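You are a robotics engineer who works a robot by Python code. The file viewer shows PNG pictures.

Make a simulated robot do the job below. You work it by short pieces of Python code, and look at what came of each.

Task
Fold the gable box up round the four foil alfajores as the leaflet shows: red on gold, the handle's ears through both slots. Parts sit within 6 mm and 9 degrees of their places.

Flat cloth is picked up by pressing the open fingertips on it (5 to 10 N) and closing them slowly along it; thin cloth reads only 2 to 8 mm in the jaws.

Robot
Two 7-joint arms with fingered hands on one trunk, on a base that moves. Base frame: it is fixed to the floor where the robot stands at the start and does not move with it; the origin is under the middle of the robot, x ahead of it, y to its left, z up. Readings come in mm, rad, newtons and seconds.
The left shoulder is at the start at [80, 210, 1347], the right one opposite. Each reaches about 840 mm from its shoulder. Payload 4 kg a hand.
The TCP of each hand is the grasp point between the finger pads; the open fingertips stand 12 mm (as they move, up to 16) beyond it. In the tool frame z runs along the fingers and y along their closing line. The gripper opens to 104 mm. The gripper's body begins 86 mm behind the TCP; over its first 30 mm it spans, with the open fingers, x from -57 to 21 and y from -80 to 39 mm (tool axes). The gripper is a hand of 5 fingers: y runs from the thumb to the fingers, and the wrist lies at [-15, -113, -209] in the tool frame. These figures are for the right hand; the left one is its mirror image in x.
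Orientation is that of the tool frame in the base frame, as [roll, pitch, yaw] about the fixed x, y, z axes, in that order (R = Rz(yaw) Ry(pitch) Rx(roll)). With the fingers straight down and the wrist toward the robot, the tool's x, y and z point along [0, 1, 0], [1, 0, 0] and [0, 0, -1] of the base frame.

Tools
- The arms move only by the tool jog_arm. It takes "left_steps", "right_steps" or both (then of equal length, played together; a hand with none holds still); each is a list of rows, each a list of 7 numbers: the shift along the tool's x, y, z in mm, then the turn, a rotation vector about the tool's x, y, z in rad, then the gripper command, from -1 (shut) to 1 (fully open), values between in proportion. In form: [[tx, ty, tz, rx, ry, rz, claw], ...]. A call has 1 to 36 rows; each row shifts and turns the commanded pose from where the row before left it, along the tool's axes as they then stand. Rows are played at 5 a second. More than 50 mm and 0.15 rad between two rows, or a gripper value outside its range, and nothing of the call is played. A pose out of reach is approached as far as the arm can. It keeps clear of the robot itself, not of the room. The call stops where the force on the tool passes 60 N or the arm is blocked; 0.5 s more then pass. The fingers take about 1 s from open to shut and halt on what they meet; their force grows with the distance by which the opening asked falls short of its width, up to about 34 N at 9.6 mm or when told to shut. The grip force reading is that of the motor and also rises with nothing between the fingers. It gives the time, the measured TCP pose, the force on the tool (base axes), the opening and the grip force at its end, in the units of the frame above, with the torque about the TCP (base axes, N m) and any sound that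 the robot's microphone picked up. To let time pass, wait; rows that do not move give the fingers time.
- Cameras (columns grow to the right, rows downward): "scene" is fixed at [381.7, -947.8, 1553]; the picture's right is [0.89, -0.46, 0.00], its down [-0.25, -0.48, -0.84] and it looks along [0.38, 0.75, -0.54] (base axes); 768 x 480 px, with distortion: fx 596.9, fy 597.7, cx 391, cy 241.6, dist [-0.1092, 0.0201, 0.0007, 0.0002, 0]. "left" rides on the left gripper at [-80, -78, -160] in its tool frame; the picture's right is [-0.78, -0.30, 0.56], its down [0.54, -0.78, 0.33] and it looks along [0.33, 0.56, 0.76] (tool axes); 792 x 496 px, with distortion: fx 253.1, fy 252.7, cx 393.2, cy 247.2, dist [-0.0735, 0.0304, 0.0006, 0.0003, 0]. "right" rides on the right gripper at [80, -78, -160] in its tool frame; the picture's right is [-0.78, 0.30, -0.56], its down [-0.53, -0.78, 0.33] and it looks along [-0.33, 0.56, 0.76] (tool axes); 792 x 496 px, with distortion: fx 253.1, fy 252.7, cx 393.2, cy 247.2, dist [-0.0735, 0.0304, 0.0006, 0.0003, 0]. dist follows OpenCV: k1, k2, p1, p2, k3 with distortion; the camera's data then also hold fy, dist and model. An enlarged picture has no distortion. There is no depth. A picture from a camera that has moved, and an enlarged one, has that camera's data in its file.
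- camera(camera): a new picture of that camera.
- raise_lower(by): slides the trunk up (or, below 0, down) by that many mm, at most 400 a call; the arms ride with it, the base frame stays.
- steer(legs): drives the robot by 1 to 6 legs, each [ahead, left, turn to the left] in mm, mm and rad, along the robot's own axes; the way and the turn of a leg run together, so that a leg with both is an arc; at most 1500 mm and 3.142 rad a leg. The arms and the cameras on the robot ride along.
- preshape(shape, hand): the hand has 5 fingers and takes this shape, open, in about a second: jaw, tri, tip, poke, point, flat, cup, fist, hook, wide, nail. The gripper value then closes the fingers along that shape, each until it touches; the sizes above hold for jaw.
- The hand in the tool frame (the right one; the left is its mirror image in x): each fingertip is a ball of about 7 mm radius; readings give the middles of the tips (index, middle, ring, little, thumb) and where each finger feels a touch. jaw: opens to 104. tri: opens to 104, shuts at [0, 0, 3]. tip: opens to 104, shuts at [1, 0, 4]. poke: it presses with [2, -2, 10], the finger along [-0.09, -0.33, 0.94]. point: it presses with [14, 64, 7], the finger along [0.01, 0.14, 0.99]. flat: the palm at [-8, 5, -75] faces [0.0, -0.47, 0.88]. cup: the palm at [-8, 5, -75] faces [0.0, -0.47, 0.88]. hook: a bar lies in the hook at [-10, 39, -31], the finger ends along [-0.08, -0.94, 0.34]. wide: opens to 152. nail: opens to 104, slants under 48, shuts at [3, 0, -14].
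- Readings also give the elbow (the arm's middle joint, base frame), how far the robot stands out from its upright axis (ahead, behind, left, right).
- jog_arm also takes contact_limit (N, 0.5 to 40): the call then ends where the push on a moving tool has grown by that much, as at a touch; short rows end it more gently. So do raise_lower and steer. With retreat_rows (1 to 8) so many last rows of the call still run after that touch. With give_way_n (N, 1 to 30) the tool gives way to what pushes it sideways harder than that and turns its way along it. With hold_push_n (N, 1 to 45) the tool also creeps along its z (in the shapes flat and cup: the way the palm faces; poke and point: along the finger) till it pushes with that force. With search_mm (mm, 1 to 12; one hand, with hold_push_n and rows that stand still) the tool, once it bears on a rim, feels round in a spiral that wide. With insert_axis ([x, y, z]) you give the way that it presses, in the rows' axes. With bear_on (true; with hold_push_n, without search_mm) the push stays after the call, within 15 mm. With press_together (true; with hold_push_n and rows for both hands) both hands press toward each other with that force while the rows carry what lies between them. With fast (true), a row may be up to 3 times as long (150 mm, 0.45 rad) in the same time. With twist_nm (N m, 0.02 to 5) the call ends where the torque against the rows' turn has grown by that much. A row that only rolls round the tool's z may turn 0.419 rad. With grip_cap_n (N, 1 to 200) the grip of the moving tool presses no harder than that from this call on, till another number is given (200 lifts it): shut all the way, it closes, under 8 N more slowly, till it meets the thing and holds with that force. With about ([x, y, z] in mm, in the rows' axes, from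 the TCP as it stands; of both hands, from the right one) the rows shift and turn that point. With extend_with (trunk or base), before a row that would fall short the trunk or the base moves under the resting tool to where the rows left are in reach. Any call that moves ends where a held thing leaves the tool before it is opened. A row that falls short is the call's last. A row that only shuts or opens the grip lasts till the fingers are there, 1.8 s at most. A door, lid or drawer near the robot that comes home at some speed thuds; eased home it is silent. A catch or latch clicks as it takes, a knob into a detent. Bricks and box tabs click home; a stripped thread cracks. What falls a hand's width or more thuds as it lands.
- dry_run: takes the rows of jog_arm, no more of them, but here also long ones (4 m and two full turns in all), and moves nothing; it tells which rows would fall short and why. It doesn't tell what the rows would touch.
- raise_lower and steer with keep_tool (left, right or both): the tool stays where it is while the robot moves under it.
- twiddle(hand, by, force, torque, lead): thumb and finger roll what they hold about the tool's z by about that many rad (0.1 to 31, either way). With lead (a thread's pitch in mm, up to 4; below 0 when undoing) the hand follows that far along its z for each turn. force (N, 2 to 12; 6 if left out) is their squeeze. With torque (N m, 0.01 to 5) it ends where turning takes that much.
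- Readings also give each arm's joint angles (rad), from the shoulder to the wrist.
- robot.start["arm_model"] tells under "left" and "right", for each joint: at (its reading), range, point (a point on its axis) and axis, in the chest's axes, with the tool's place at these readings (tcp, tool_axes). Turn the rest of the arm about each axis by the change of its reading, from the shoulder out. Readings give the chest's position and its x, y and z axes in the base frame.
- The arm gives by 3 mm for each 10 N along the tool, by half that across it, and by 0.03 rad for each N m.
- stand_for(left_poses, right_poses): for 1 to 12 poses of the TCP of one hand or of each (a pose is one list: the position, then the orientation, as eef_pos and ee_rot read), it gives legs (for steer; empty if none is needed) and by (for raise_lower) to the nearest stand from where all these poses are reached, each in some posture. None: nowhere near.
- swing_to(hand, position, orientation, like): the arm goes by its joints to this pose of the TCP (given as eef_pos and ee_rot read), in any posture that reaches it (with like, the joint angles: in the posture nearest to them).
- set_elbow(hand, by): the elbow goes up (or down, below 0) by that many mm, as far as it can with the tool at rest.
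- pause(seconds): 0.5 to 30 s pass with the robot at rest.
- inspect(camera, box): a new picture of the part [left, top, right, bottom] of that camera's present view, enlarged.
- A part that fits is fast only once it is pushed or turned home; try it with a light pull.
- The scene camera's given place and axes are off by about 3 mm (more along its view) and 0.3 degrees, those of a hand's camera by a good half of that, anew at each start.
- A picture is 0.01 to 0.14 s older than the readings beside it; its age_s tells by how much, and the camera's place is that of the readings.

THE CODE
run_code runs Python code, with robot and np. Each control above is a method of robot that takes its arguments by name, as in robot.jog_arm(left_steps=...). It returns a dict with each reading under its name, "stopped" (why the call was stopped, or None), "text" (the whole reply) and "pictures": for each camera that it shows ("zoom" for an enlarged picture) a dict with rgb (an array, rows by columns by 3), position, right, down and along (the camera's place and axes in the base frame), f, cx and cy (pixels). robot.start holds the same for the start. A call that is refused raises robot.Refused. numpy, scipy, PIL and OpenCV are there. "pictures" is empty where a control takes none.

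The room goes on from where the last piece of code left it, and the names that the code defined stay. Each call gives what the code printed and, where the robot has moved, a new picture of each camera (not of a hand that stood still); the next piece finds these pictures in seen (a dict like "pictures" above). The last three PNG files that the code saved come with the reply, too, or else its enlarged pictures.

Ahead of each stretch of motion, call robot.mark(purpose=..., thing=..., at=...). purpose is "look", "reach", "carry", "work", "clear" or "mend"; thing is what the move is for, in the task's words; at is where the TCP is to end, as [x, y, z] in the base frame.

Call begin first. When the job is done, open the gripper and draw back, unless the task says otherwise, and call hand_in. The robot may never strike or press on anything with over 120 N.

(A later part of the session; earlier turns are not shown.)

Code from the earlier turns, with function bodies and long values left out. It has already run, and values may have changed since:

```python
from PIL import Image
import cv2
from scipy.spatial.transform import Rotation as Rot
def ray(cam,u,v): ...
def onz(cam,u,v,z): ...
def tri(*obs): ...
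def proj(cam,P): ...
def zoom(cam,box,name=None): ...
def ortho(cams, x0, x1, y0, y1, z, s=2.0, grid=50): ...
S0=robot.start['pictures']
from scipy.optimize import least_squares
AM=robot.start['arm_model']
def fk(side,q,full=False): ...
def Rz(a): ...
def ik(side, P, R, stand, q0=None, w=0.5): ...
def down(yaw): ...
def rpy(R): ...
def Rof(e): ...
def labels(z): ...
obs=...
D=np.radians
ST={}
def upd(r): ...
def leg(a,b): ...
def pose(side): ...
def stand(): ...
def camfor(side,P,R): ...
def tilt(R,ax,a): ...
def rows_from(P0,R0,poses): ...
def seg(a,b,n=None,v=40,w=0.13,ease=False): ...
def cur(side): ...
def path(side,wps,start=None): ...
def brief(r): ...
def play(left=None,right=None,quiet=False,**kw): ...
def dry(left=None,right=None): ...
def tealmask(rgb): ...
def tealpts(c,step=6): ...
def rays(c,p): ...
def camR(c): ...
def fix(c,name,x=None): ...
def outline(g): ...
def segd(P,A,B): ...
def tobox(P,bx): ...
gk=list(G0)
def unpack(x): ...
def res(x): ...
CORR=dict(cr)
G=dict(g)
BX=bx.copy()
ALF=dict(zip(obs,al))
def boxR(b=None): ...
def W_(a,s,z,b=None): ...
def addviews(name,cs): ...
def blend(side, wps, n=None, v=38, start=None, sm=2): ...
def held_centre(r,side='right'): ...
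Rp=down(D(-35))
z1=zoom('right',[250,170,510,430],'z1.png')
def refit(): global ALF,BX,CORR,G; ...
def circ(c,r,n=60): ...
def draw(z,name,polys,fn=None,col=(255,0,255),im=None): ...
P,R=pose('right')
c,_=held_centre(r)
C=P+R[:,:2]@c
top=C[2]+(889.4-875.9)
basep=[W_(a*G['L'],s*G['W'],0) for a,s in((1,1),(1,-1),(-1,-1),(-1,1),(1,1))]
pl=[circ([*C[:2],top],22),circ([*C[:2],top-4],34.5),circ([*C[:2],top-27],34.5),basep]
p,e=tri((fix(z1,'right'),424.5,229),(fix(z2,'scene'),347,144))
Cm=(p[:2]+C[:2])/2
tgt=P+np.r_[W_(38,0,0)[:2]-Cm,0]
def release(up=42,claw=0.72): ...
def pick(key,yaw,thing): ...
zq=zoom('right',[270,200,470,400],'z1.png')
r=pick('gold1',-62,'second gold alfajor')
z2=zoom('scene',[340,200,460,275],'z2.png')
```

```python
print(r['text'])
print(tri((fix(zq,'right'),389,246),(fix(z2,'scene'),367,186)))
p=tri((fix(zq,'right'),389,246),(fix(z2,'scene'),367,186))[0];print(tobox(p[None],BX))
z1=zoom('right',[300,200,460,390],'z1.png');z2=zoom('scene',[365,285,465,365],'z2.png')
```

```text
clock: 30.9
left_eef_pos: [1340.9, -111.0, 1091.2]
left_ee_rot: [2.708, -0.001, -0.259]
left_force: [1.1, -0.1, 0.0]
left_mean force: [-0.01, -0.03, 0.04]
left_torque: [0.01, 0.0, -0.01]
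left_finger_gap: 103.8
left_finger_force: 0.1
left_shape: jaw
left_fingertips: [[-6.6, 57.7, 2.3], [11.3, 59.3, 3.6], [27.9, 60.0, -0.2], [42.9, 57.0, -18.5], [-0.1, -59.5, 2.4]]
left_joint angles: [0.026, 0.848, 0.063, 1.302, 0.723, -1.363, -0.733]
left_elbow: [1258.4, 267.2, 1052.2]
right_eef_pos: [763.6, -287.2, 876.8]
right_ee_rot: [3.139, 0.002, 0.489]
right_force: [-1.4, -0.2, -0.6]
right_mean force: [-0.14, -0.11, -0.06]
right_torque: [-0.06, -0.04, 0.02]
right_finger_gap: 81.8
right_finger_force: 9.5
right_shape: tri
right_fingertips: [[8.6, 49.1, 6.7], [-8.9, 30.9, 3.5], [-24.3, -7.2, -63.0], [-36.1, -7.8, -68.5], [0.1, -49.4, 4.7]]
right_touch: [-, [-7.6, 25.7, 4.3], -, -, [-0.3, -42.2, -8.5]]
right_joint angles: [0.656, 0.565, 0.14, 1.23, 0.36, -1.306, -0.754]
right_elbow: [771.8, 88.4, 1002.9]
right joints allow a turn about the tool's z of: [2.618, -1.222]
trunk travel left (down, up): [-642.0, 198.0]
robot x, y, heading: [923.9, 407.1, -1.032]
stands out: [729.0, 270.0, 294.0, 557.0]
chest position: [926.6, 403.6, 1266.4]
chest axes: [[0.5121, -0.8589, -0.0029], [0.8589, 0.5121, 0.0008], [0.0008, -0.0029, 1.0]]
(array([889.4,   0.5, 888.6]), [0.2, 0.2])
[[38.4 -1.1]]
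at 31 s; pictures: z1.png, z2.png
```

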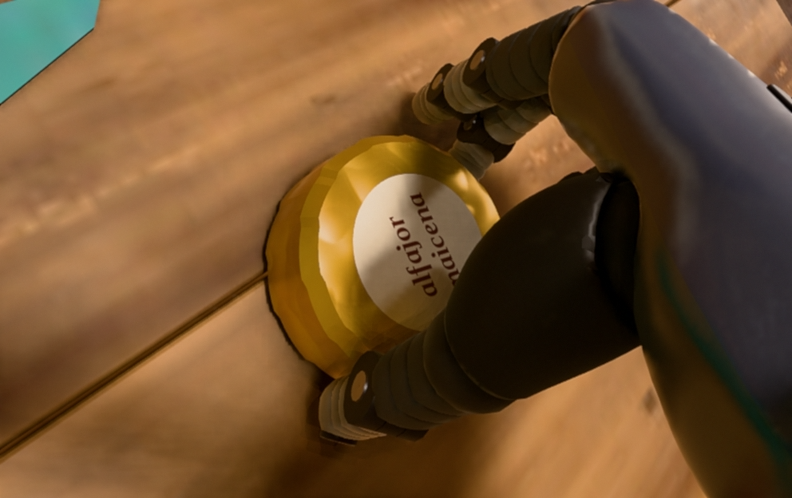

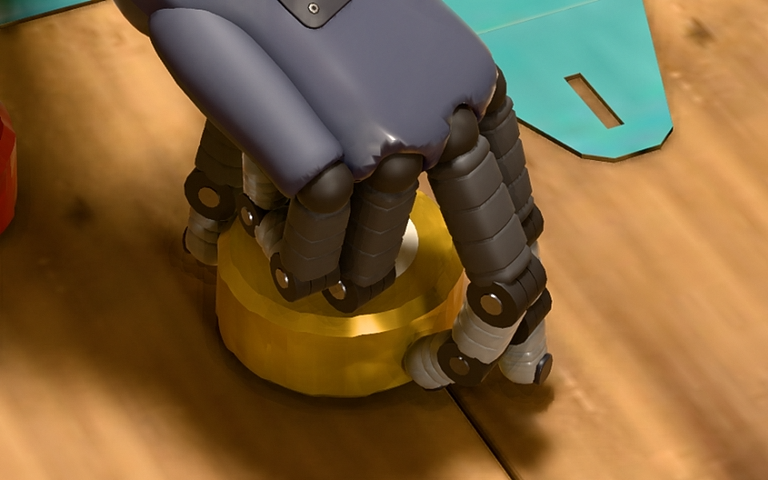

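```python
P,R=pose('right');CG=0.13
robot.mark(purpose='mend',thing='grip on the second gold alfajor',at=P.tolist())
r=play(right=[(P,R,CG),(P,R,CG)],grip_cap_n=9);print(r['right_fingertips'],held_centre(r))
```

```text
t 31.5 stopped None
  left [1341.0, -111.0, 1091.1] [2.708, -0.001, -0.259] F [-0.3, -0.1, 0.1] gap 103.8 gf 0.1 el [1258.4, 267.2, 1052.2]
  right [763.6, -287.2, 876.8] [3.139, 0.002, 0.489] F [0.0, -0.2, -0.1] gap 80.7 gf 9.0 el [771.8, 88.4, 1002.9]
  > left_mean force: [0.29, -0.36, -0.26]
  > right_mean force: [0.04, 0.07, 0.01]
  > right_touch: [-, [-5.5, 24.6, 4.0], -, -, [0.5, -42.4, -8.9]]
  > right joints allow a turn about the tool's z of: [2.618, -1.222]
[[8.6, 49.1, 6.7], [-9.3, 29.3, 4.2], [-24.9, -6.2, -65.0], [-36.3, -6.2, -69.6], [0.1, -49.4, 4.7]] (array([-157.4,  -22.8]), np.float64(159.14373831535818))
at 32 s; pictures: scene
```

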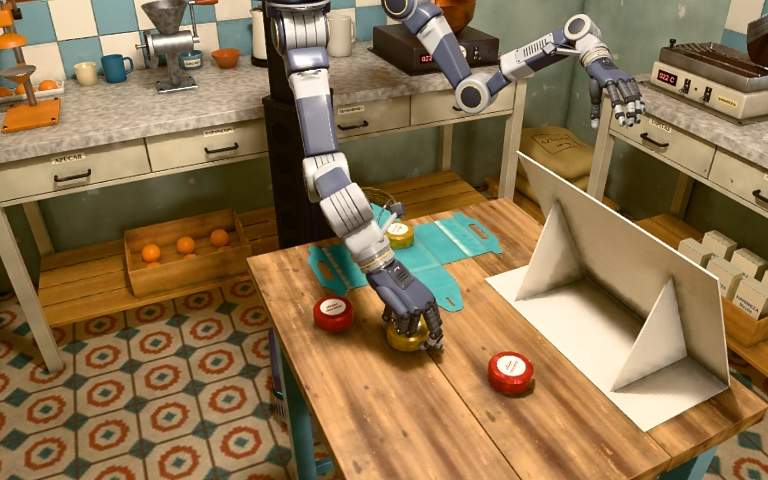

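```python
Pg=P+R[:,1]*-3+[0,0,1.5]
r=play(right=[(P,R,0.8),(Pg,R,0.8),(Pg,R,0.55),(Pg,R,0.38),(Pg,R,0.25),(Pg,R,CG),(Pg,R,CG)],grip_cap_n=9);print(r['right_fingertips'],held_centre(r))
```

```text
t 35.6 stopped None
  left [1340.9, -111.1, 1091.1] [2.708, -0.001, -0.259] F [1.1, 0.5, -0.9] gap 103.8 gf 0.1 el [1258.4, 267.2, 1052.2]
  right [761.3, -285.9, 877.9] [3.141, 0.002, 0.489] F [-0.9, -0.8, -0.3] gap 63.3 gf 9.4 el [771.4, 89.4, 1006.3]
  > left_mean force: [0.33, 0.12, 0.05]
  > right_mean force: [-0.21, 0.11, 0.11]
  > right_touch: [[9.1, 35.9, 3.9], [-6.8, 33.5, 4.1], -, -, [0.0, -33.3, 2.6]]
  > right joints allow a turn about the tool's z of: [2.618, -1.222]
[[8.8, 41.5, 3.9], [-9.1, 38.4, 2.8], [-24.9, -6.9, -59.6], [-36.7, -7.6, -65.0], [-0.1, -38.3, 3.3]] (array([6.2, 1.1]), np.float64(34.938743523898175))
at 36 s; pictures: scene, right
```

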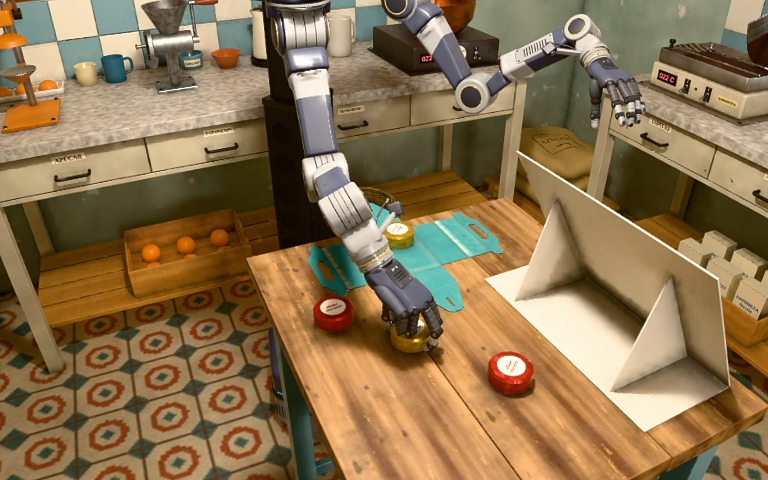

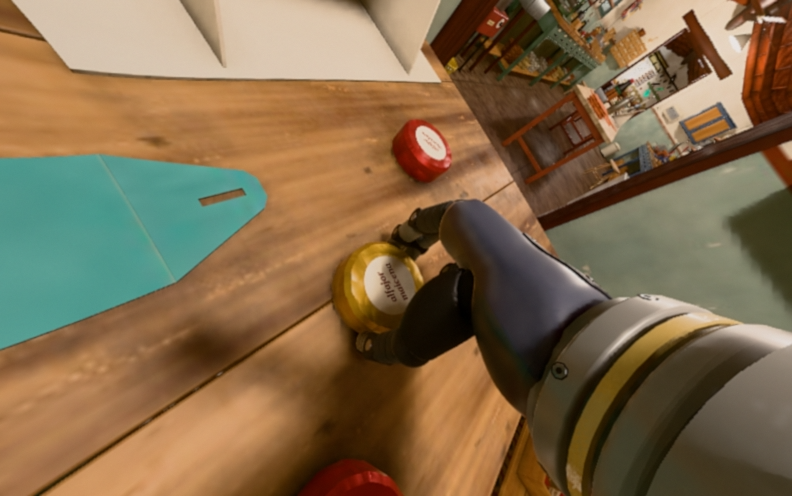

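```python
def labeledge(z,name,guess):
    c=fix(z,name);uv=proj(c,guess)[0];hsv=cv2.cvtColor(np.ascontiguousarray(z['rgb']),cv2.COLOR_RGB2HSV).astype(int)
    S=cv2.GaussianBlur(hsv[...,1].astype(np.float32),(0,0),1.0);V=hsv[...,2];pts=[]
    for t in np.linspace(0,2*np.pi,72,endpoint=False):
        rr=np.linspace(14,30,81);P=np.array(guess)+np.stack([rr*np.cos(t),rr*np.sin(t),0*rr],1);q=proj(c,P)
        if q.min()<2 or q[:,0].max()>S.shape[1]-3 or q[:,1].max()>S.shape[0]-3: continue
        s=cv2.remap(S,q[:,0].astype(np.float32)[None],q[:,1].astype(np.float32)[None],cv2.INTER_LINEAR)[0];v=V[q[:,1].astype(int),q[:,0].astype(int)]
        best=None
        for i in range(8,70):
            if s[i-8:i-2].max()<140 and s[i+3:i+11].min()>165 and v[i-8:i-2].min()>55 and v[i+3:i+11].min()>40:
                gr=s[i+1]-s[i-1]
                if best is None or gr>best[0]: best=(gr,i)
        if best: pts.append(q[best[1]])
    return np.array(pts).reshape(-1,2)
def fitlabel(views,guess,rad=22.0,zprior=None):
    guess=np.array(guess,float)
    for it in range(2):
        data=[(fix(z,n),labeledge(z,n,guess)) for z,n in views];data=[d for d in data if len(d[1])>6]
        def f(x):
            o=[]
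            for c,p in data:
                d=rays(c,p);P=c['position']+d*((x[2]-c['position'][2])/d[:,2])[:,None];o.append(np.linalg.norm(P[:,:2]-x[:2],axis=1)-x[3])
            o.append([(x[3]-rad)*3,(x[2]-(guess[2] if zprior is None else zprior))*(0.1 if zprior is None else 5)]);return np.concatenate(o)
        s=least_squares(f,np.r_[guess,rad],loss='soft_l1',f_scale=0.4);guess=s.x[:3]
    print('label',s.x,[len(p) for c,p in data],'rms',round(float(np.sqrt(np.mean(s.fun**2))),2),'box',tobox(guess[None],BX)[0]);return guess
def zaround(name,P,half):
    c=seen[name] if name=='scene' else camfor(name,*pose(name));uv=proj(fix(c,name),P)[0]
    h,w=S0[name]['rgb'].shape[:2];x=np.clip(uv[0]-half*1.6,0,w-3.2*half);y=np.clip(uv[1]-half,0,h-2*half)
    return zoom(name,[x,y,x+3.2*half,y+2*half])
fitlabel([(zq,'right')],[889.4,0.5,888.6],zprior=888.6)
def hover(a,ztop,thing,yaw=-35,lift=60):
    P,R=pose('right');c,_=held_centre(ST);Rp=down(D(yaw));t=W_(a,0,0)
    Pn=np.r_[t[:2],ztop-10+11]-Rp[:,:2]@c;zc=max(Pn[2]+22,P[2]+lift)
    robot.mark(purpose='carry',thing=thing,at=(Pn-[0,0,11]).tolist())
    r=play(right=blend('right',[([P[0],P[1]+5,P[2]+lift],R,CG),([Pn[0],Pn[1]-8,zc],Rp,CG),(Pn,Rp,CG)]))
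    P,R=pose('right');c,_=held_centre(ST);g=P+R[:,:2]@c+[0,0,10];print('touch centre',g,tobox(g[None],BX)[0])
    za_=zaround('right',g,60);zb_=zaround('scene',g,42)
    p=fitlabel([(za_,'right'),(zb_,'scene')],g,zprior=g[2])
    pl=[circ(p,22),circ(p-[0,0,4],34.5),circ(p-[0,0,27],34.5),[W_(a*G['L'],s*G['W'],0) for a,s in((1,1),(1,-1),(-1,-1),(-1,1),(1,1))]]
    draw(za_,'right',pl,'z1.png');draw(zb_,'scene',pl,'z2.png');return p
p=hover(-38,888.6,'second gold alfajor to the box floor',lift=45)
```

```text
label [889.8  -0.6 888.6  22.4] [72] rms 0.14 box [37.3 -0.7]
t 37.9 stopped None
  left [1341.3, -110.7, 1091.2] [2.708, -0.001, -0.259] F [0.5, -0.3, 0.0] gap 103.8 gf 0.1 el [1258.4, 267.2, 1052.2]
  right [886.0, -80.4, 891.6] [-3.139, -0.005, 0.954] F [-0.2, -0.5, -0.2] gap 61.3 gf 8.7 el [784.0, 242.4, 966.5]
  > right_touch: [[9.1, 34.1, 3.9], [-5.4, 32.3, 4.0], -, -, [0.4, -32.8, 2.9]]
  > right joints allow a turn about the tool's z of: [1.92, -3.316]
touch centre [889.8 -75.9 901.6] [-37.9   2.8]
label [889.1 -76.5 899.9  21.9] [58, 30] rms 1.1 box [-38.5   2.1]
at 38 s; pictures: scene, right, z1.png, z2.png
```

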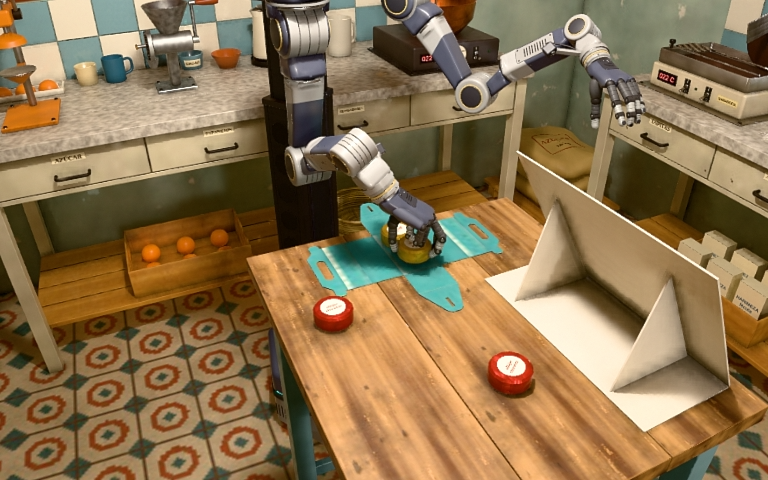

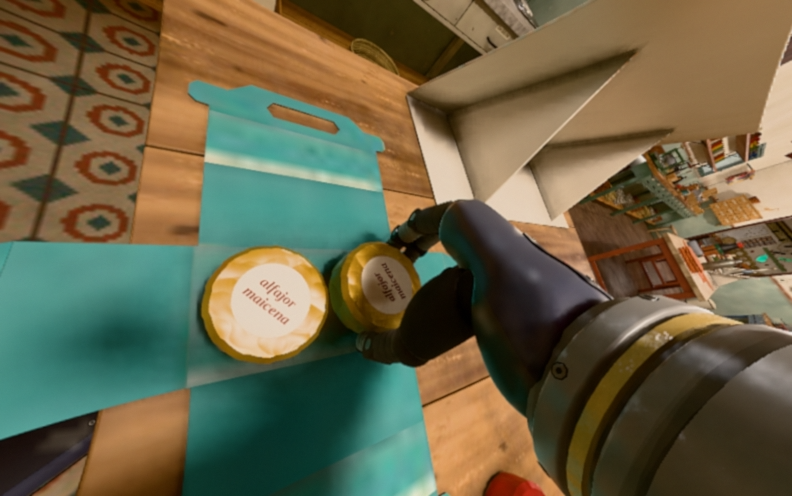

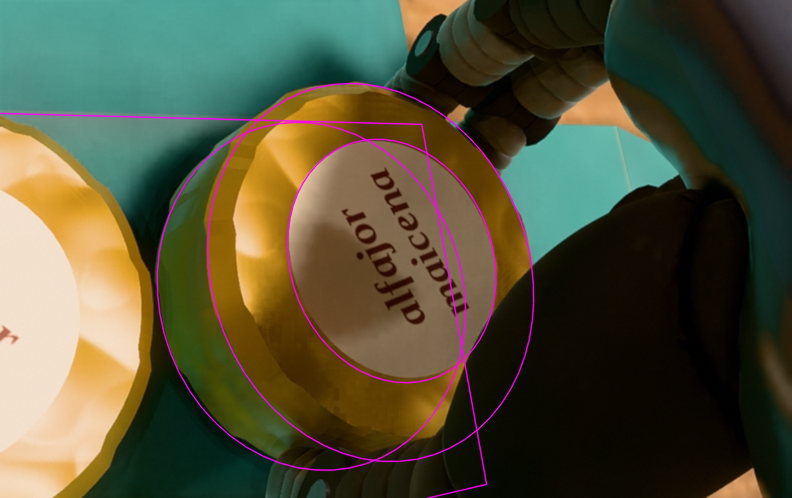

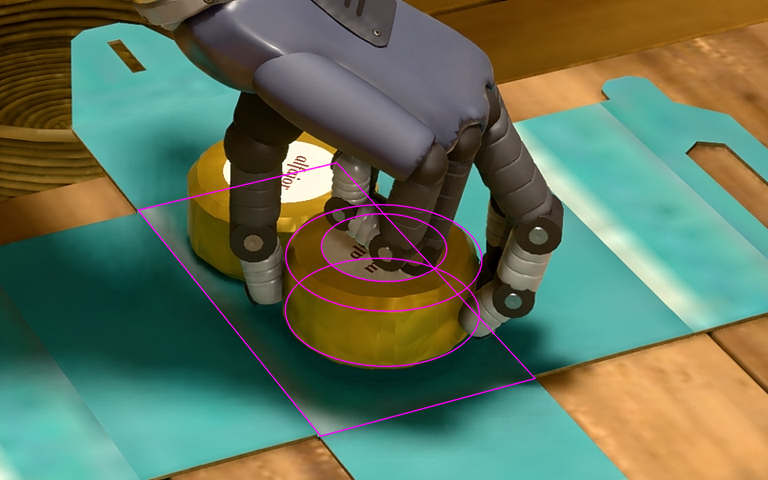

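```python
def setdown(p,a,ztop):
    P,R=pose('right');t=W_(a,0,0);tgt=P+np.r_[t[:2]-p[:2],ztop-p[2]]
    r=play(right=path('right',[(tgt+[0,0,3.5],R,CG,dict(n=2)),(tgt-[0,0,5],R,CG,dict(n=4))]),contact_limit=2.5,quiet=True);print(r['stopped'],r['right_eef_pos'],tgt)
def checktop(a,ztop):
    g=np.r_[W_(a,0,0)[:2],ztop];za_=zaround('right',g,60);return fitlabel([(za_,'right')],g,zprior=ztop)
setdown(p,-38,888.6);r=release(claw=0.65);checktop(-38,888.6)
def pickpath(key,yaw,zc=58):
    Rg=down(D(yaw));P,R=pose('right');Pg=np.r_[ALF[key][:2],878.5]
    ps=blend('right',[(P+(Pg-P)*[.15,.15,0]+[0,0,12],R,0.85),(Pg+[0,0,zc],Rg,0.85),(Pg,Rg,0.8)])
    return ps+[(Pg,Rg,c) for c in (0.8,0.55,0.38,0.25,CG)]
d=dry(right=pickpath('red2',-82))
```

```text
stopped in row 5 (right hand): the force on the tool changed by as much as was asked; the commanded pose now lies on the row's line, as far along as the tool got [883.5, -79.6, 881.4] [883.9 -79.8 880.3]
label [886.4 -74.6 888.6  22.2] [72] rms 0.07 box [-36.8  -0.7]
every row is in reach
right fingertips at the last pose, as now bent (base frame): [[879.0, -486.0, 877.0], [861.0, -488.0, 877.0], [837.0, -434.0, 936.0], [826.0, -434.0, 943.0], [855.0, -387.0, 877.0]]
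at 41 s; pictures: scene, right, 090_zoom.png
```

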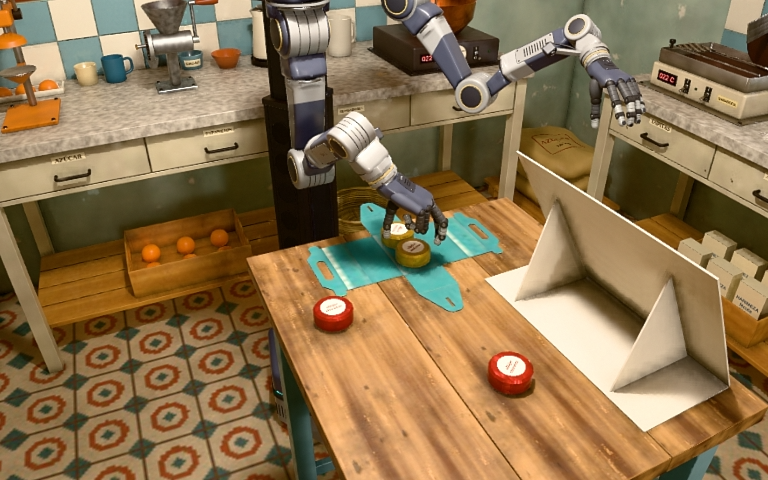

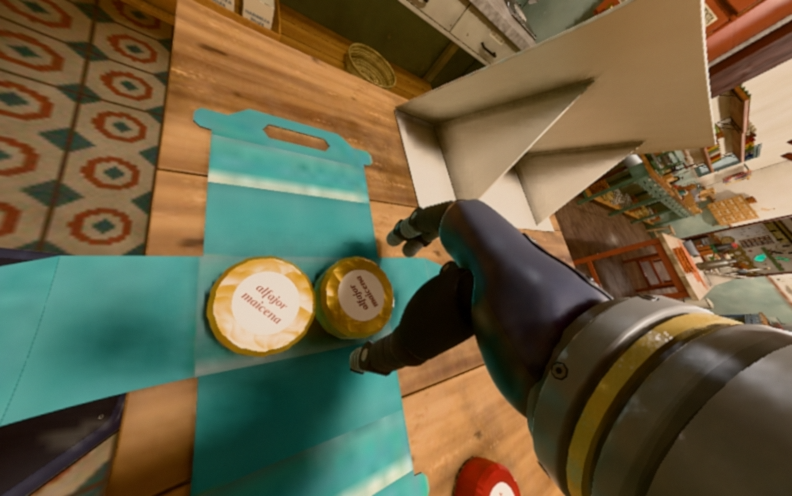

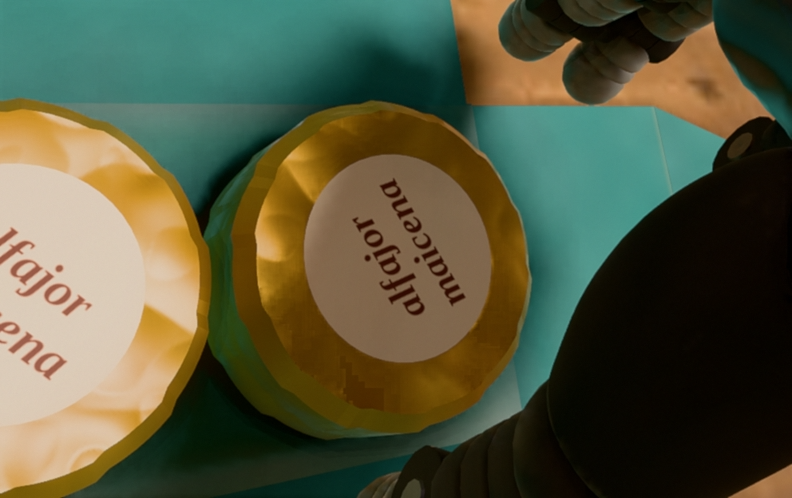

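```python
ps=pickpath('red2',-82);robot.mark(purpose='reach',thing='first red alfajor',at=ps[-1][0].tolist())
r=play(right=ps,grip_cap_n=9);print(held_centre(r))
```

```text
t 47.6 stopped None
  left [1340.9, -111.1, 1091.1] [2.707, -0.001, -0.26] F [-0.6, 0.8, -0.8] gap 103.8 gf 0.0 el [1255.8, 265.0, 1054.7]
  right [860.9, -438.4, 878.1] [-3.141, -0.004, 0.148] F [-0.7, 1.3, -0.3] gap 62.3 gf 9.3 el [808.0, -22.4, 1113.0]
  > left_mean force: [0.09, -0.08, 0.02]
  > right_mean force: [0.02, 0.03, 0.08]
  > right_touch: [[6.3, 34.0, 4.3], [-7.9, 33.6, 4.0], -, -, [0.3, -33.3, 2.7]]
  > right joints allow a turn about the tool's z of: [0.524, -0.349]
(array([0.1, 0.6]), np.float64(33.93263605992693))
at 48 s; pictures: scene, right
```

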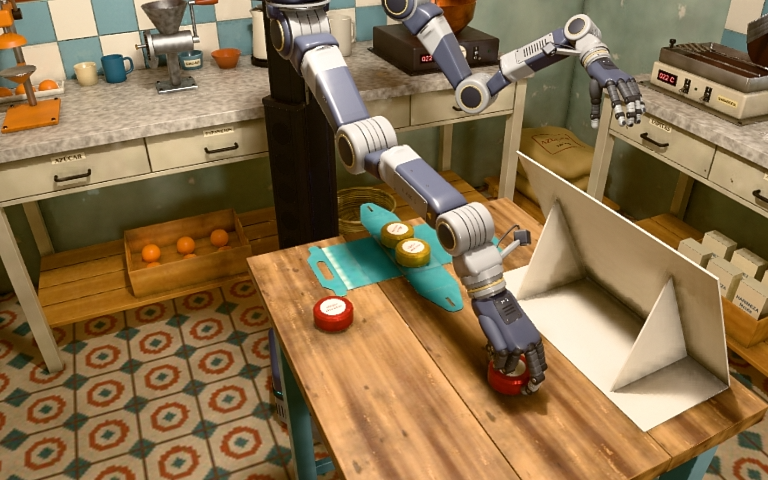

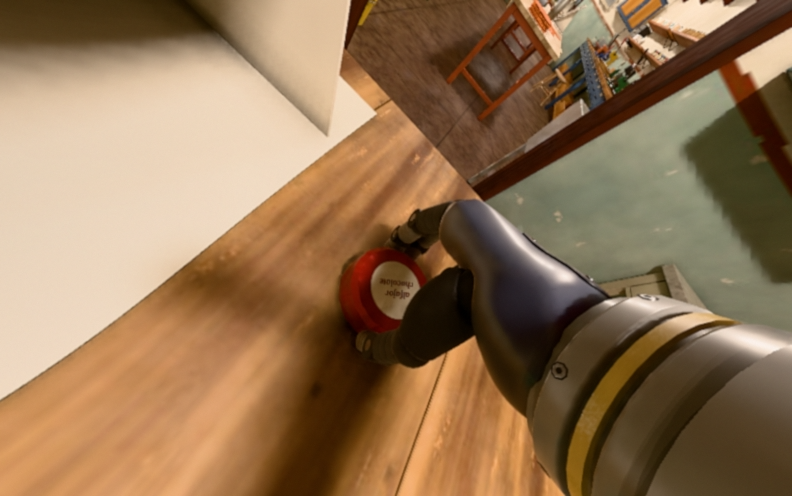

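```python
p=hover(37.6,918.6,'first red alfajor onto the near gold one',lift=55)
```

```text
t 51.7 stopped None
  left [1339.1, -109.7, 1090.7] [2.709, -0.002, -0.257] F [0.5, 0.6, -0.5] gap 103.8 gf 0.1 el [1258.5, 270.4, 1054.7]
  right [895.3, 1.2, 919.3] [-3.14, 0.003, 0.956] F [-0.1, 0.2, -0.7] gap 62.7 gf 9.4 el [775.1, 316.5, 977.0]
  > right_touch: [[7.3, 33.7, 4.0], [-7.2, 33.7, 3.5], -, -, [-1.1, -33.1, 3.3]]
  > right joints allow a turn about the tool's z of: [1.745, -0.698]
touch centre [895.9   0.8 929.3] [39.1  5.4]
label [892.4  -1.9 927.3  21.6] [53, 48] rms 0.99 box [36.2  2.1]
at 52 s; pictures: scene, right, z1.png, z2.png
```

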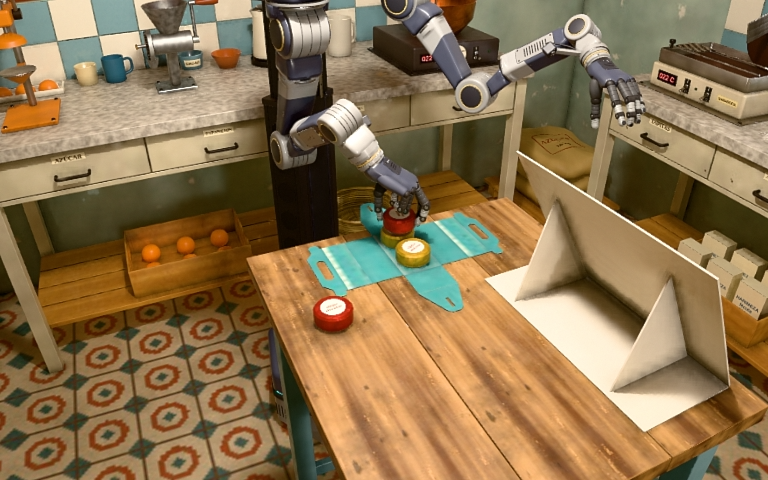

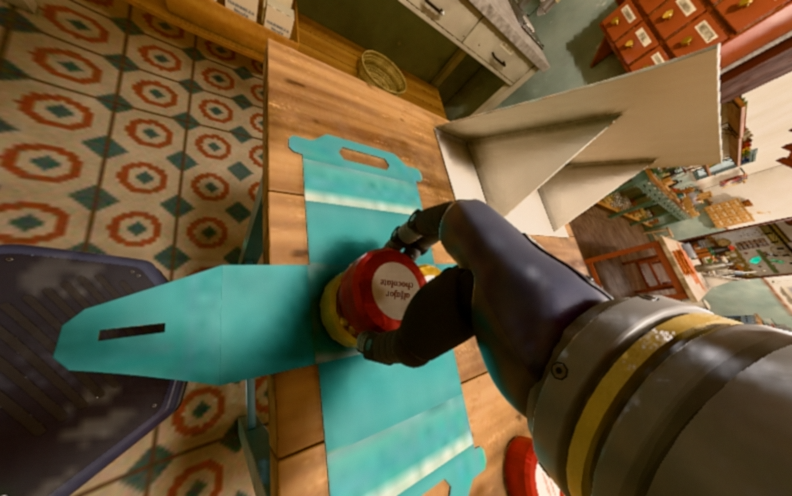

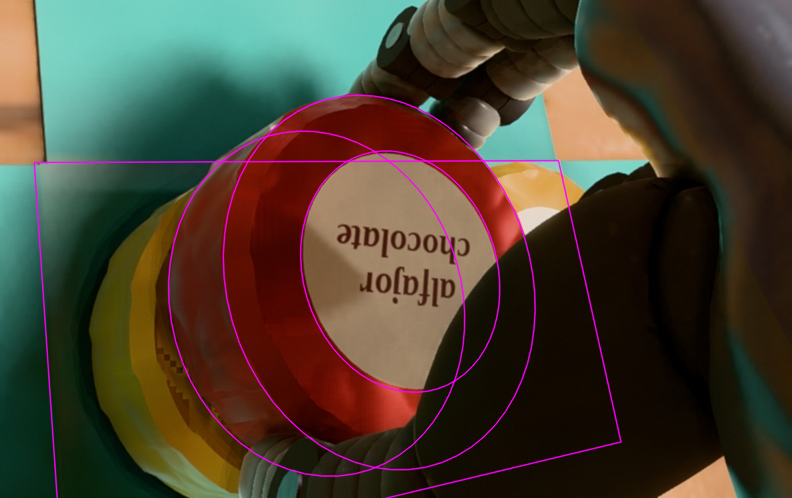

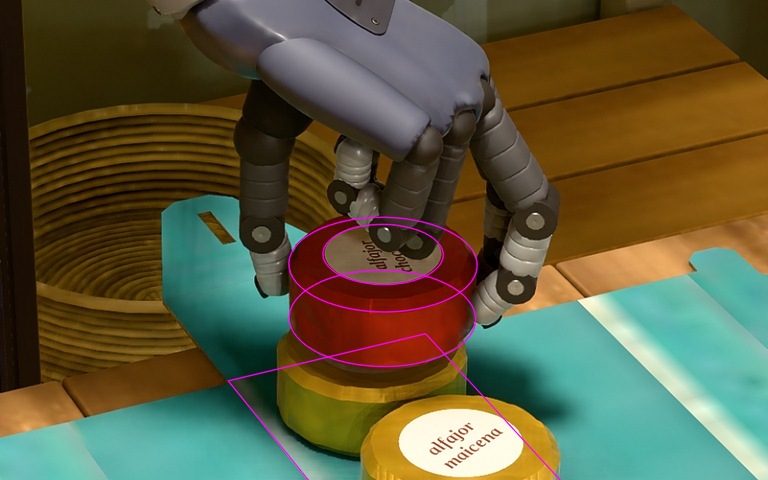

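```python
setdown(p,37.8,918.6);r=release(claw=0.65,up=38);checktop(37.6,918.6)
Rg=down(D(-62));P,R=pose('right');Pg=np.r_[ALF['red1'][:2],878.5]
ps=blend('right',[(P+(Pg-P)*[.3,.3,0]+[0,0,4],R,0.85),(Pg+[0,0,58],Rg,0.85),(Pg,Rg,0.8)])+[(Pg,Rg,c) for c in (0.8,0.55,0.38,0.25,CG)]
robot.mark(purpose='reach',thing='second red alfajor',at=Pg.tolist())
r=play(right=ps,grip_cap_n=9);print(held_centre(r))
```

```text
stopped in row 6 (right hand): the force on the tool changed by as much as was asked; the commanded pose now lies on the row's line, as far along as the tool got [892.0, 1.4, 911.5] [893.3   2.9 910.6]
label [890.   -2.5 918.6  22.4] [72] rms 0.13 box [35.4 -0.3]
t 61.3 stopped None
  left [1338.9, -109.7, 1090.6] [2.708, -0.001, -0.26] F [-0.7, -0.2, 0.4] gap 103.8 gf 0.0 el [1258.5, 270.4, 1054.7]
  right [667.2, -180.1, 878.6] [3.14, -0.003, 0.487] F [0.5, -0.3, -0.2] gap 61.4 gf 8.4 el [768.6, 141.2, 981.1]
  > left_mean force: [0.05, 0.08, 0.13]
  > right_mean force: [0.01, 0.06, -0.11]
  > right_touch: [[8.1, 35.3, 4.1], [-7.9, 32.4, 4.0], -, -, [1.2, -31.9, 3.4]]
  > right joints allow a turn about the tool's z of: [4.014, -2.618]
(array([6. , 1.6]), np.float64(33.80198244360248))
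at 61 s; pictures: scene, right, 101_zoom.png
```

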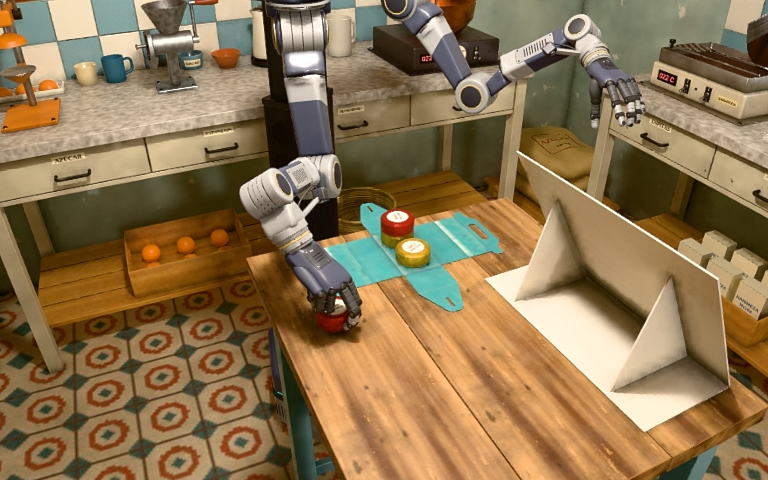

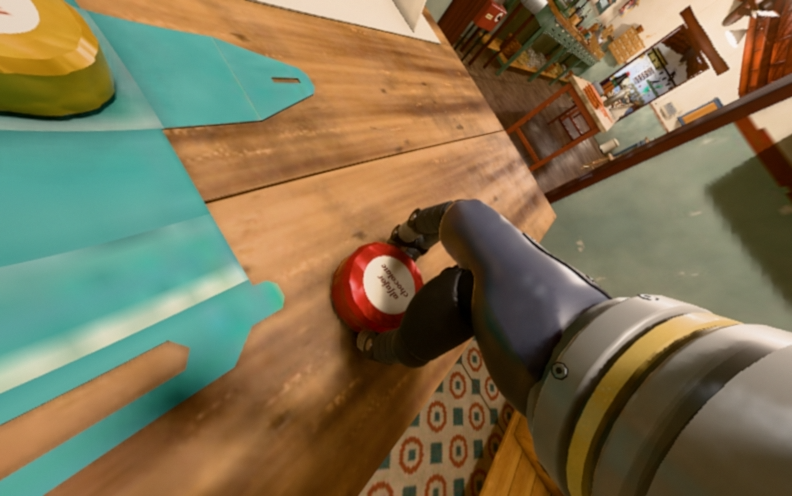

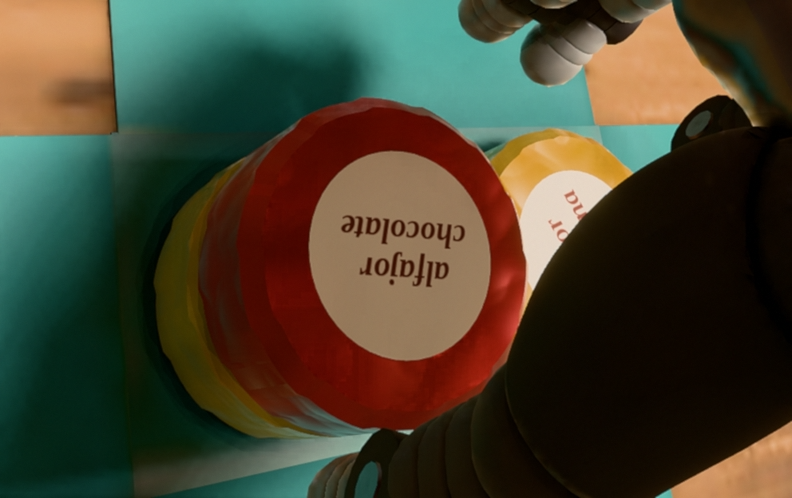

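```python
p=hover(-37.6,918.6,'second red alfajor onto the far gold one',lift=55)
```

```text
t 63.9 stopped None
  left [1339.4, -109.4, 1090.4] [2.708, -0.003, -0.258] F [0.7, -0.5, 0.0] gap 103.8 gf 0.1 el [1258.5, 270.4, 1054.7]
  right [883.9, -77.4, 919.8] [-3.141, 0.002, 0.965] F [-0.5, -0.2, -1.0] gap 62.7 gf 9.6 el [789.0, 230.0, 968.5]
  > right_touch: [[8.3, 35.8, 4.4], [-7.8, 32.4, 3.6], -, -, [1.8, -32.4, 3.6]]
  > right joints allow a turn about the tool's z of: [1.92, -0.698]
touch centre [889.2 -72.4 929.8] [-34.4   2. ]
label [887.  -73.2 928.   21.7] [56, 33] rms 1.25 box [-35.3  -0.2]
at 64 s; pictures: scene, right, z1.png, z2.png
```

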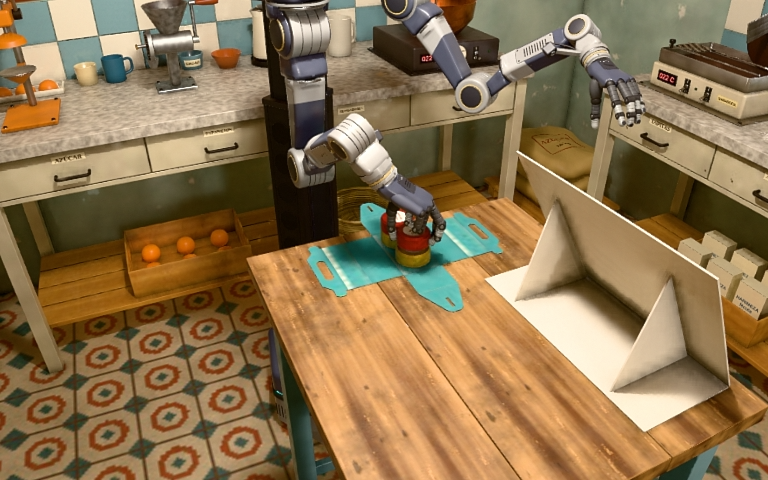

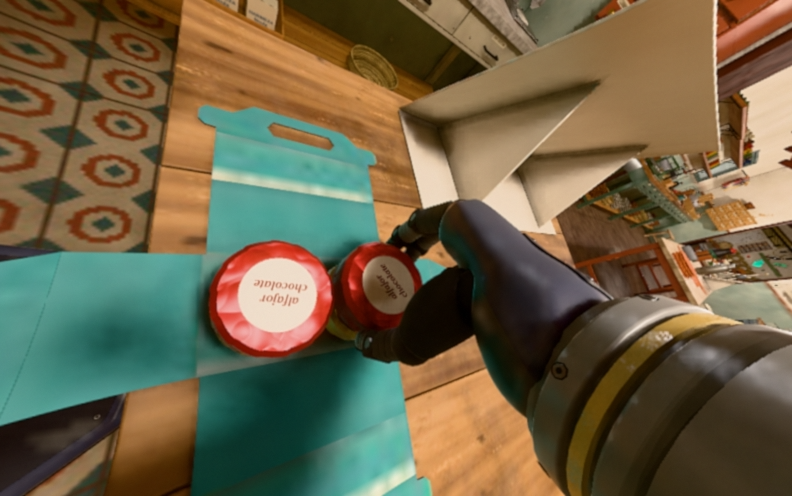

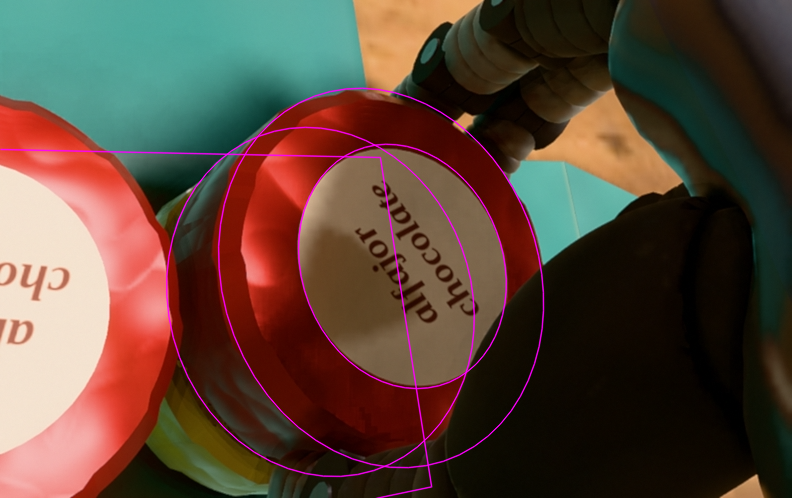

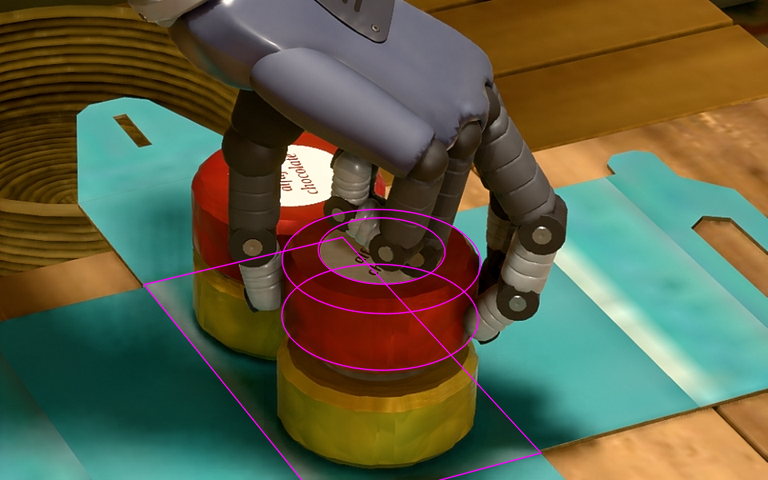

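```python
setdown(p,-38,918.6);r=release(claw=0.65,up=50);checktop(-37.6,918.6);checktop(36,918.6)
zz=zoom('scene',[350,190,470,280],'z2.png')
for a in (36,-38): fitlabel([(zz,'scene')],np.r_[W_(a,0,0)[:2],918.6],zprior=918.6)
brief(r)
```

```text
stopped in row 6 (right hand): the force on the tool changed by as much as was asked; the commanded pose now lies on the row's line, as far along as the tool got [884.5, -79.9, 909.9] [884.  -80.1 910.4]
label [886.5 -77.1 918.6  22.2] [72] rms 0.09 box [-39.2  -0.5]
label [889.3   0.4 918.6  22.5] [33] rms 1.82 box [38.3 -1.2]
label [889.6   1.7 918.6  22.4] [55] rms 1.71 box [39.7 -0.9]
label [886.9 -75.6 918.6  22.1] [72] rms 0.12 box [-37.7  -0.2]
t 68.1 stopped None
  left [1339.4, -109.3, 1090.5] [2.708, -0.003, -0.258] F [0.2, -0.2, 0.2] gap 103.8 gf 0.1 el [1258.5, 270.4, 1054.7]
  right [884.4, -78.5, 958.9] [-3.141, 0.002, 0.965] F [-0.1, 0.5, 0.3] gap 87.1 gf 0.2 el [792.3, 200.8, 965.9]
  > right joints allow a turn about the tool's z of: [1.745, -3.316]
at 68 s; pictures: scene, right, z2.png
```

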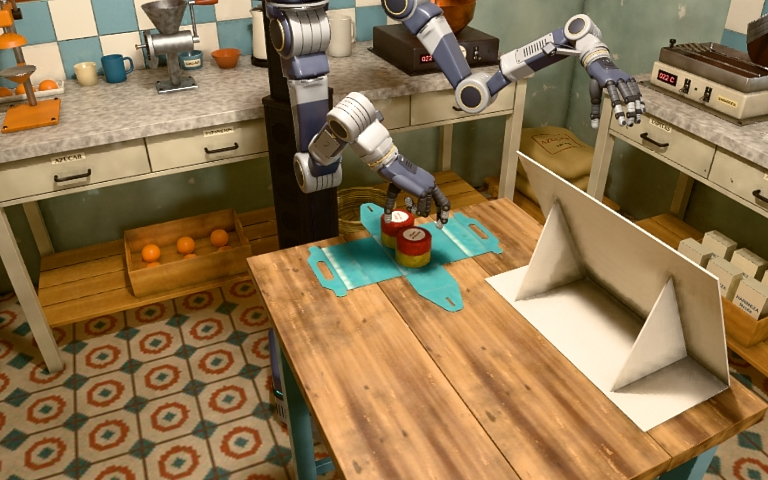

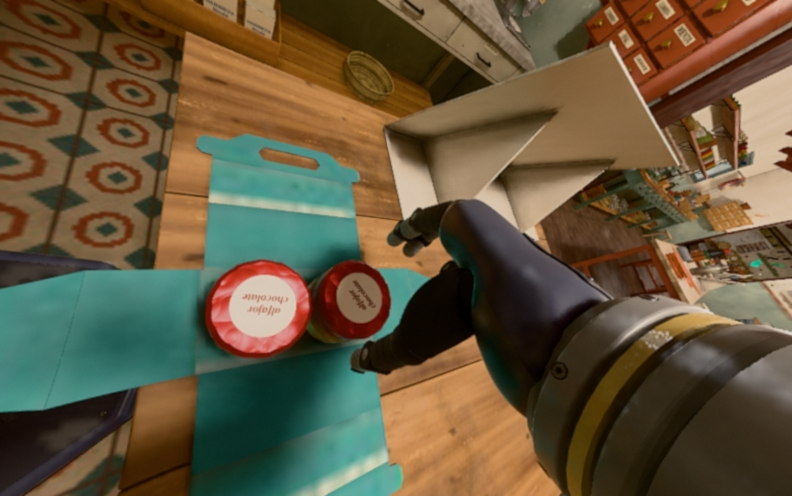

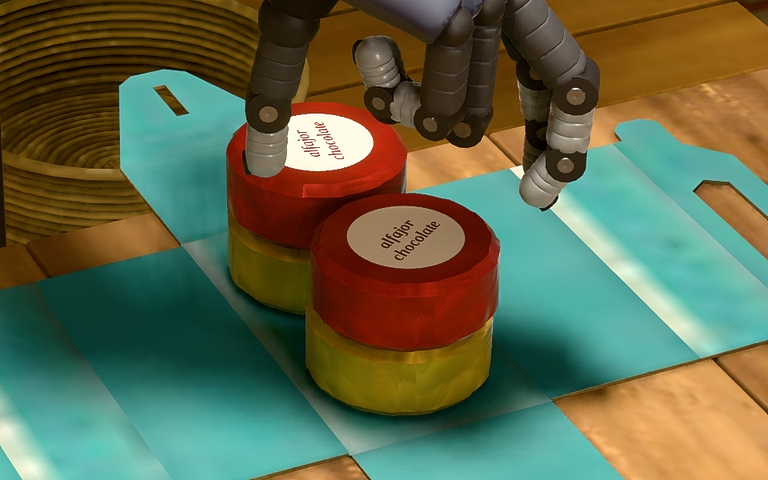

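```python
RB=boxR();ea,es,ez=RB.T
def tool(y,z):
    z=np.array(z,float);z/=np.linalg.norm(z);y=np.array(y,float);y=y-z*(y@z);y/=np.linalg.norm(y);return np.stack([np.cross(y,z),y,z],1)
def rota(R,ang,ax=None): return Rot.from_rotvec((ea if ax is None else ax)*ang).as_matrix()@R
print(np.cross(ea,es))
def marg(side,q):
    rg=np.array(AM[side]['range']);return float(np.min(np.minimum(q-rg[:,0],rg[:,1]-q)))
def test(side,seq,st,q0=None):
    q=np.array(AM[side]['at']) if q0 is None else q0;o=[]
    for nm_,P,R in seq:
        q,e,el=ik(side,P,R,st,q);o.append(f'{nm_}: e{e:.0f} m{marg(side,q):.2f} el{np.round(el).astype(int).tolist()}')
    print('   ',side,' | '.join(o));return q
for d,hd,cz in [(520,-92.5,1270),(520,-92.5,1380),(580,-92.5,1330),(460,-92.5,1400)]:
    c=W_(d,0,0);st=(c[0],c[1],D(hd),cz);print(np.round(st,2))
    for sg,lab in ((1,'thumb out'),(-1,'thumb in')):
        R0r=tool(es*sg,-ez)
        print('  ',lab)
        seq=[('bar',W_(0,-193.5,8),R0r)]+[(f'lift{a}',W_(0,-42-151*np.cos(D(b)),151*np.sin(D(b))),rota(R0r,D(a))) for a,b in ((30,45),(55,80))]+[('pinch',W_(0,0,110),R0r)]
        test('right',seq,st)
print(rota(tool(es,-ez),D(55))[:,2].round(2).tolist())
```

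```text
[ 0.  0. -1.]
[ 911.9  481.6   -1.6 1270. ]
   thumb out
    right bar: e0 m0.26 el[639, 251, 1025] | lift30: e0 m0.03 el[669, 204, 1057] | lift55: e0 m0.03 el[702, 135, 1157] | pinch: e0 m0.44 el[648, 200, 1065]
   thumb in
    right bar: e0 m0.10 el[709, 257, 1014] | lift30: e0 m0.03 el[839, 254, 1057] | lift55: e25 m0.03 el[928, 255, 1158] | pinch: e0 m0.48 el[957, 259, 1255]
[ 911.9  481.6   -1.6 1380. ]
   thumb out
    right bar: e0 m0.54 el[648, 248, 1135] | lift30: e0 m0.31 el[684, 240, 1136] | lift55: e0 m0.21 el[755, 191, 1187] | pinch: e0 m0.51 el[719, 244, 1133]
   thumb in
    right bar: e0 m0.40 el[711, 261, 1122] | lift30: e0 m0.05 el[778, 212, 1172] | lift55: e47 m0.03 el[892, 238, 1231] | pinch: e0 m0.44 el[928, 232, 1309]
[ 914.5  541.5   -1.6 1330. ]
   thumb out
    right bar: e0 m0.30 el[649, 246, 1141] | lift30: e0 m0.31 el[698, 243, 1138] | lift55: e0 m0.31 el[785, 211, 1210] | pinch: e0 m0.48 el[737, 247, 1136]
   thumb in
    right bar: e0 m0.40 el[721, 265, 1115] | lift30: e4 m0.03 el[805, 230, 1187] | lift55: e57 m0.03 el[871, 275, 1181] | pinch: e4 m0.03 el[869, 241, 1238]
[ 909.2  421.6   -1.6 1400. ]
   thumb out
    right bar: e0 m0.49 el[652, 249, 1122] | lift30: e0 m0.27 el[675, 235, 1125] | lift55: e0 m0.11 el[733, 170, 1166] | pinch: e0 m0.51 el[702, 238, 1123]
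   thumb in
    right bar: e0 m0.36 el[704, 259, 1115] | lift30: e0 m0.03 el[793, 229, 1144] | lift55: e35 m0.03 el[911, 213, 1243] | pinch: e0 m0.46 el[960, 224, 1336]
[-0.82, 0.04, -0.57]
at 68 s; pictures: none, as the robot has not moved
```

```python
c=W_(520,0,0);st2=(c[0],c[1],BX[3]-np.pi/2)
x,y,h=ST['robot x, y, heading'];Tm=Rz(h-st2[2])
tL=W_(10,195,0);PL=Tm@np.r_[tL[:2]-c[:2],0]+[x,y,1010];RL=Tm@tool(-es,-ez);print(PL)
robot.mark(purpose='reach',thing="the box's two handle flaps",at=[*tL[:2],1120])
r=play(left=path('left',[(PL,RL,1.0,dict(ease=True))]),quiet=True)
r=upd(robot.raise_lower(by=110))
r=upd(robot.steer(legs=[leg(ST['robot x, y, heading'],st2)]));brief(r);print(ST['robot x, y, heading'],st2,ST['chest position'])
```

```text
[1353.    69.4 1010. ]
t 74.9 stopped None
  left [1083.2, -37.0, 1119.2] [3.141, 0.004, -1.607] F [-0.1, -0.7, 0.4] gap 103.8 gf 0.1 el [1199.4, 196.5, 1166.0]
  right [612.7, 97.5, 1067.9] [-3.141, 0.001, 0.381] F [-0.3, -0.2, 0.7] gap 87.1 gf 0.1 el [687.3, 380.8, 1076.2]
[910.6, 482.5, -1.614] (np.float64(911.875638415147), np.float64(481.5528939003676), np.float64(-1.6152663404462564)) [911.9, 479.1, 1377.2]
at 75 s; pictures: scene, right, left
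```

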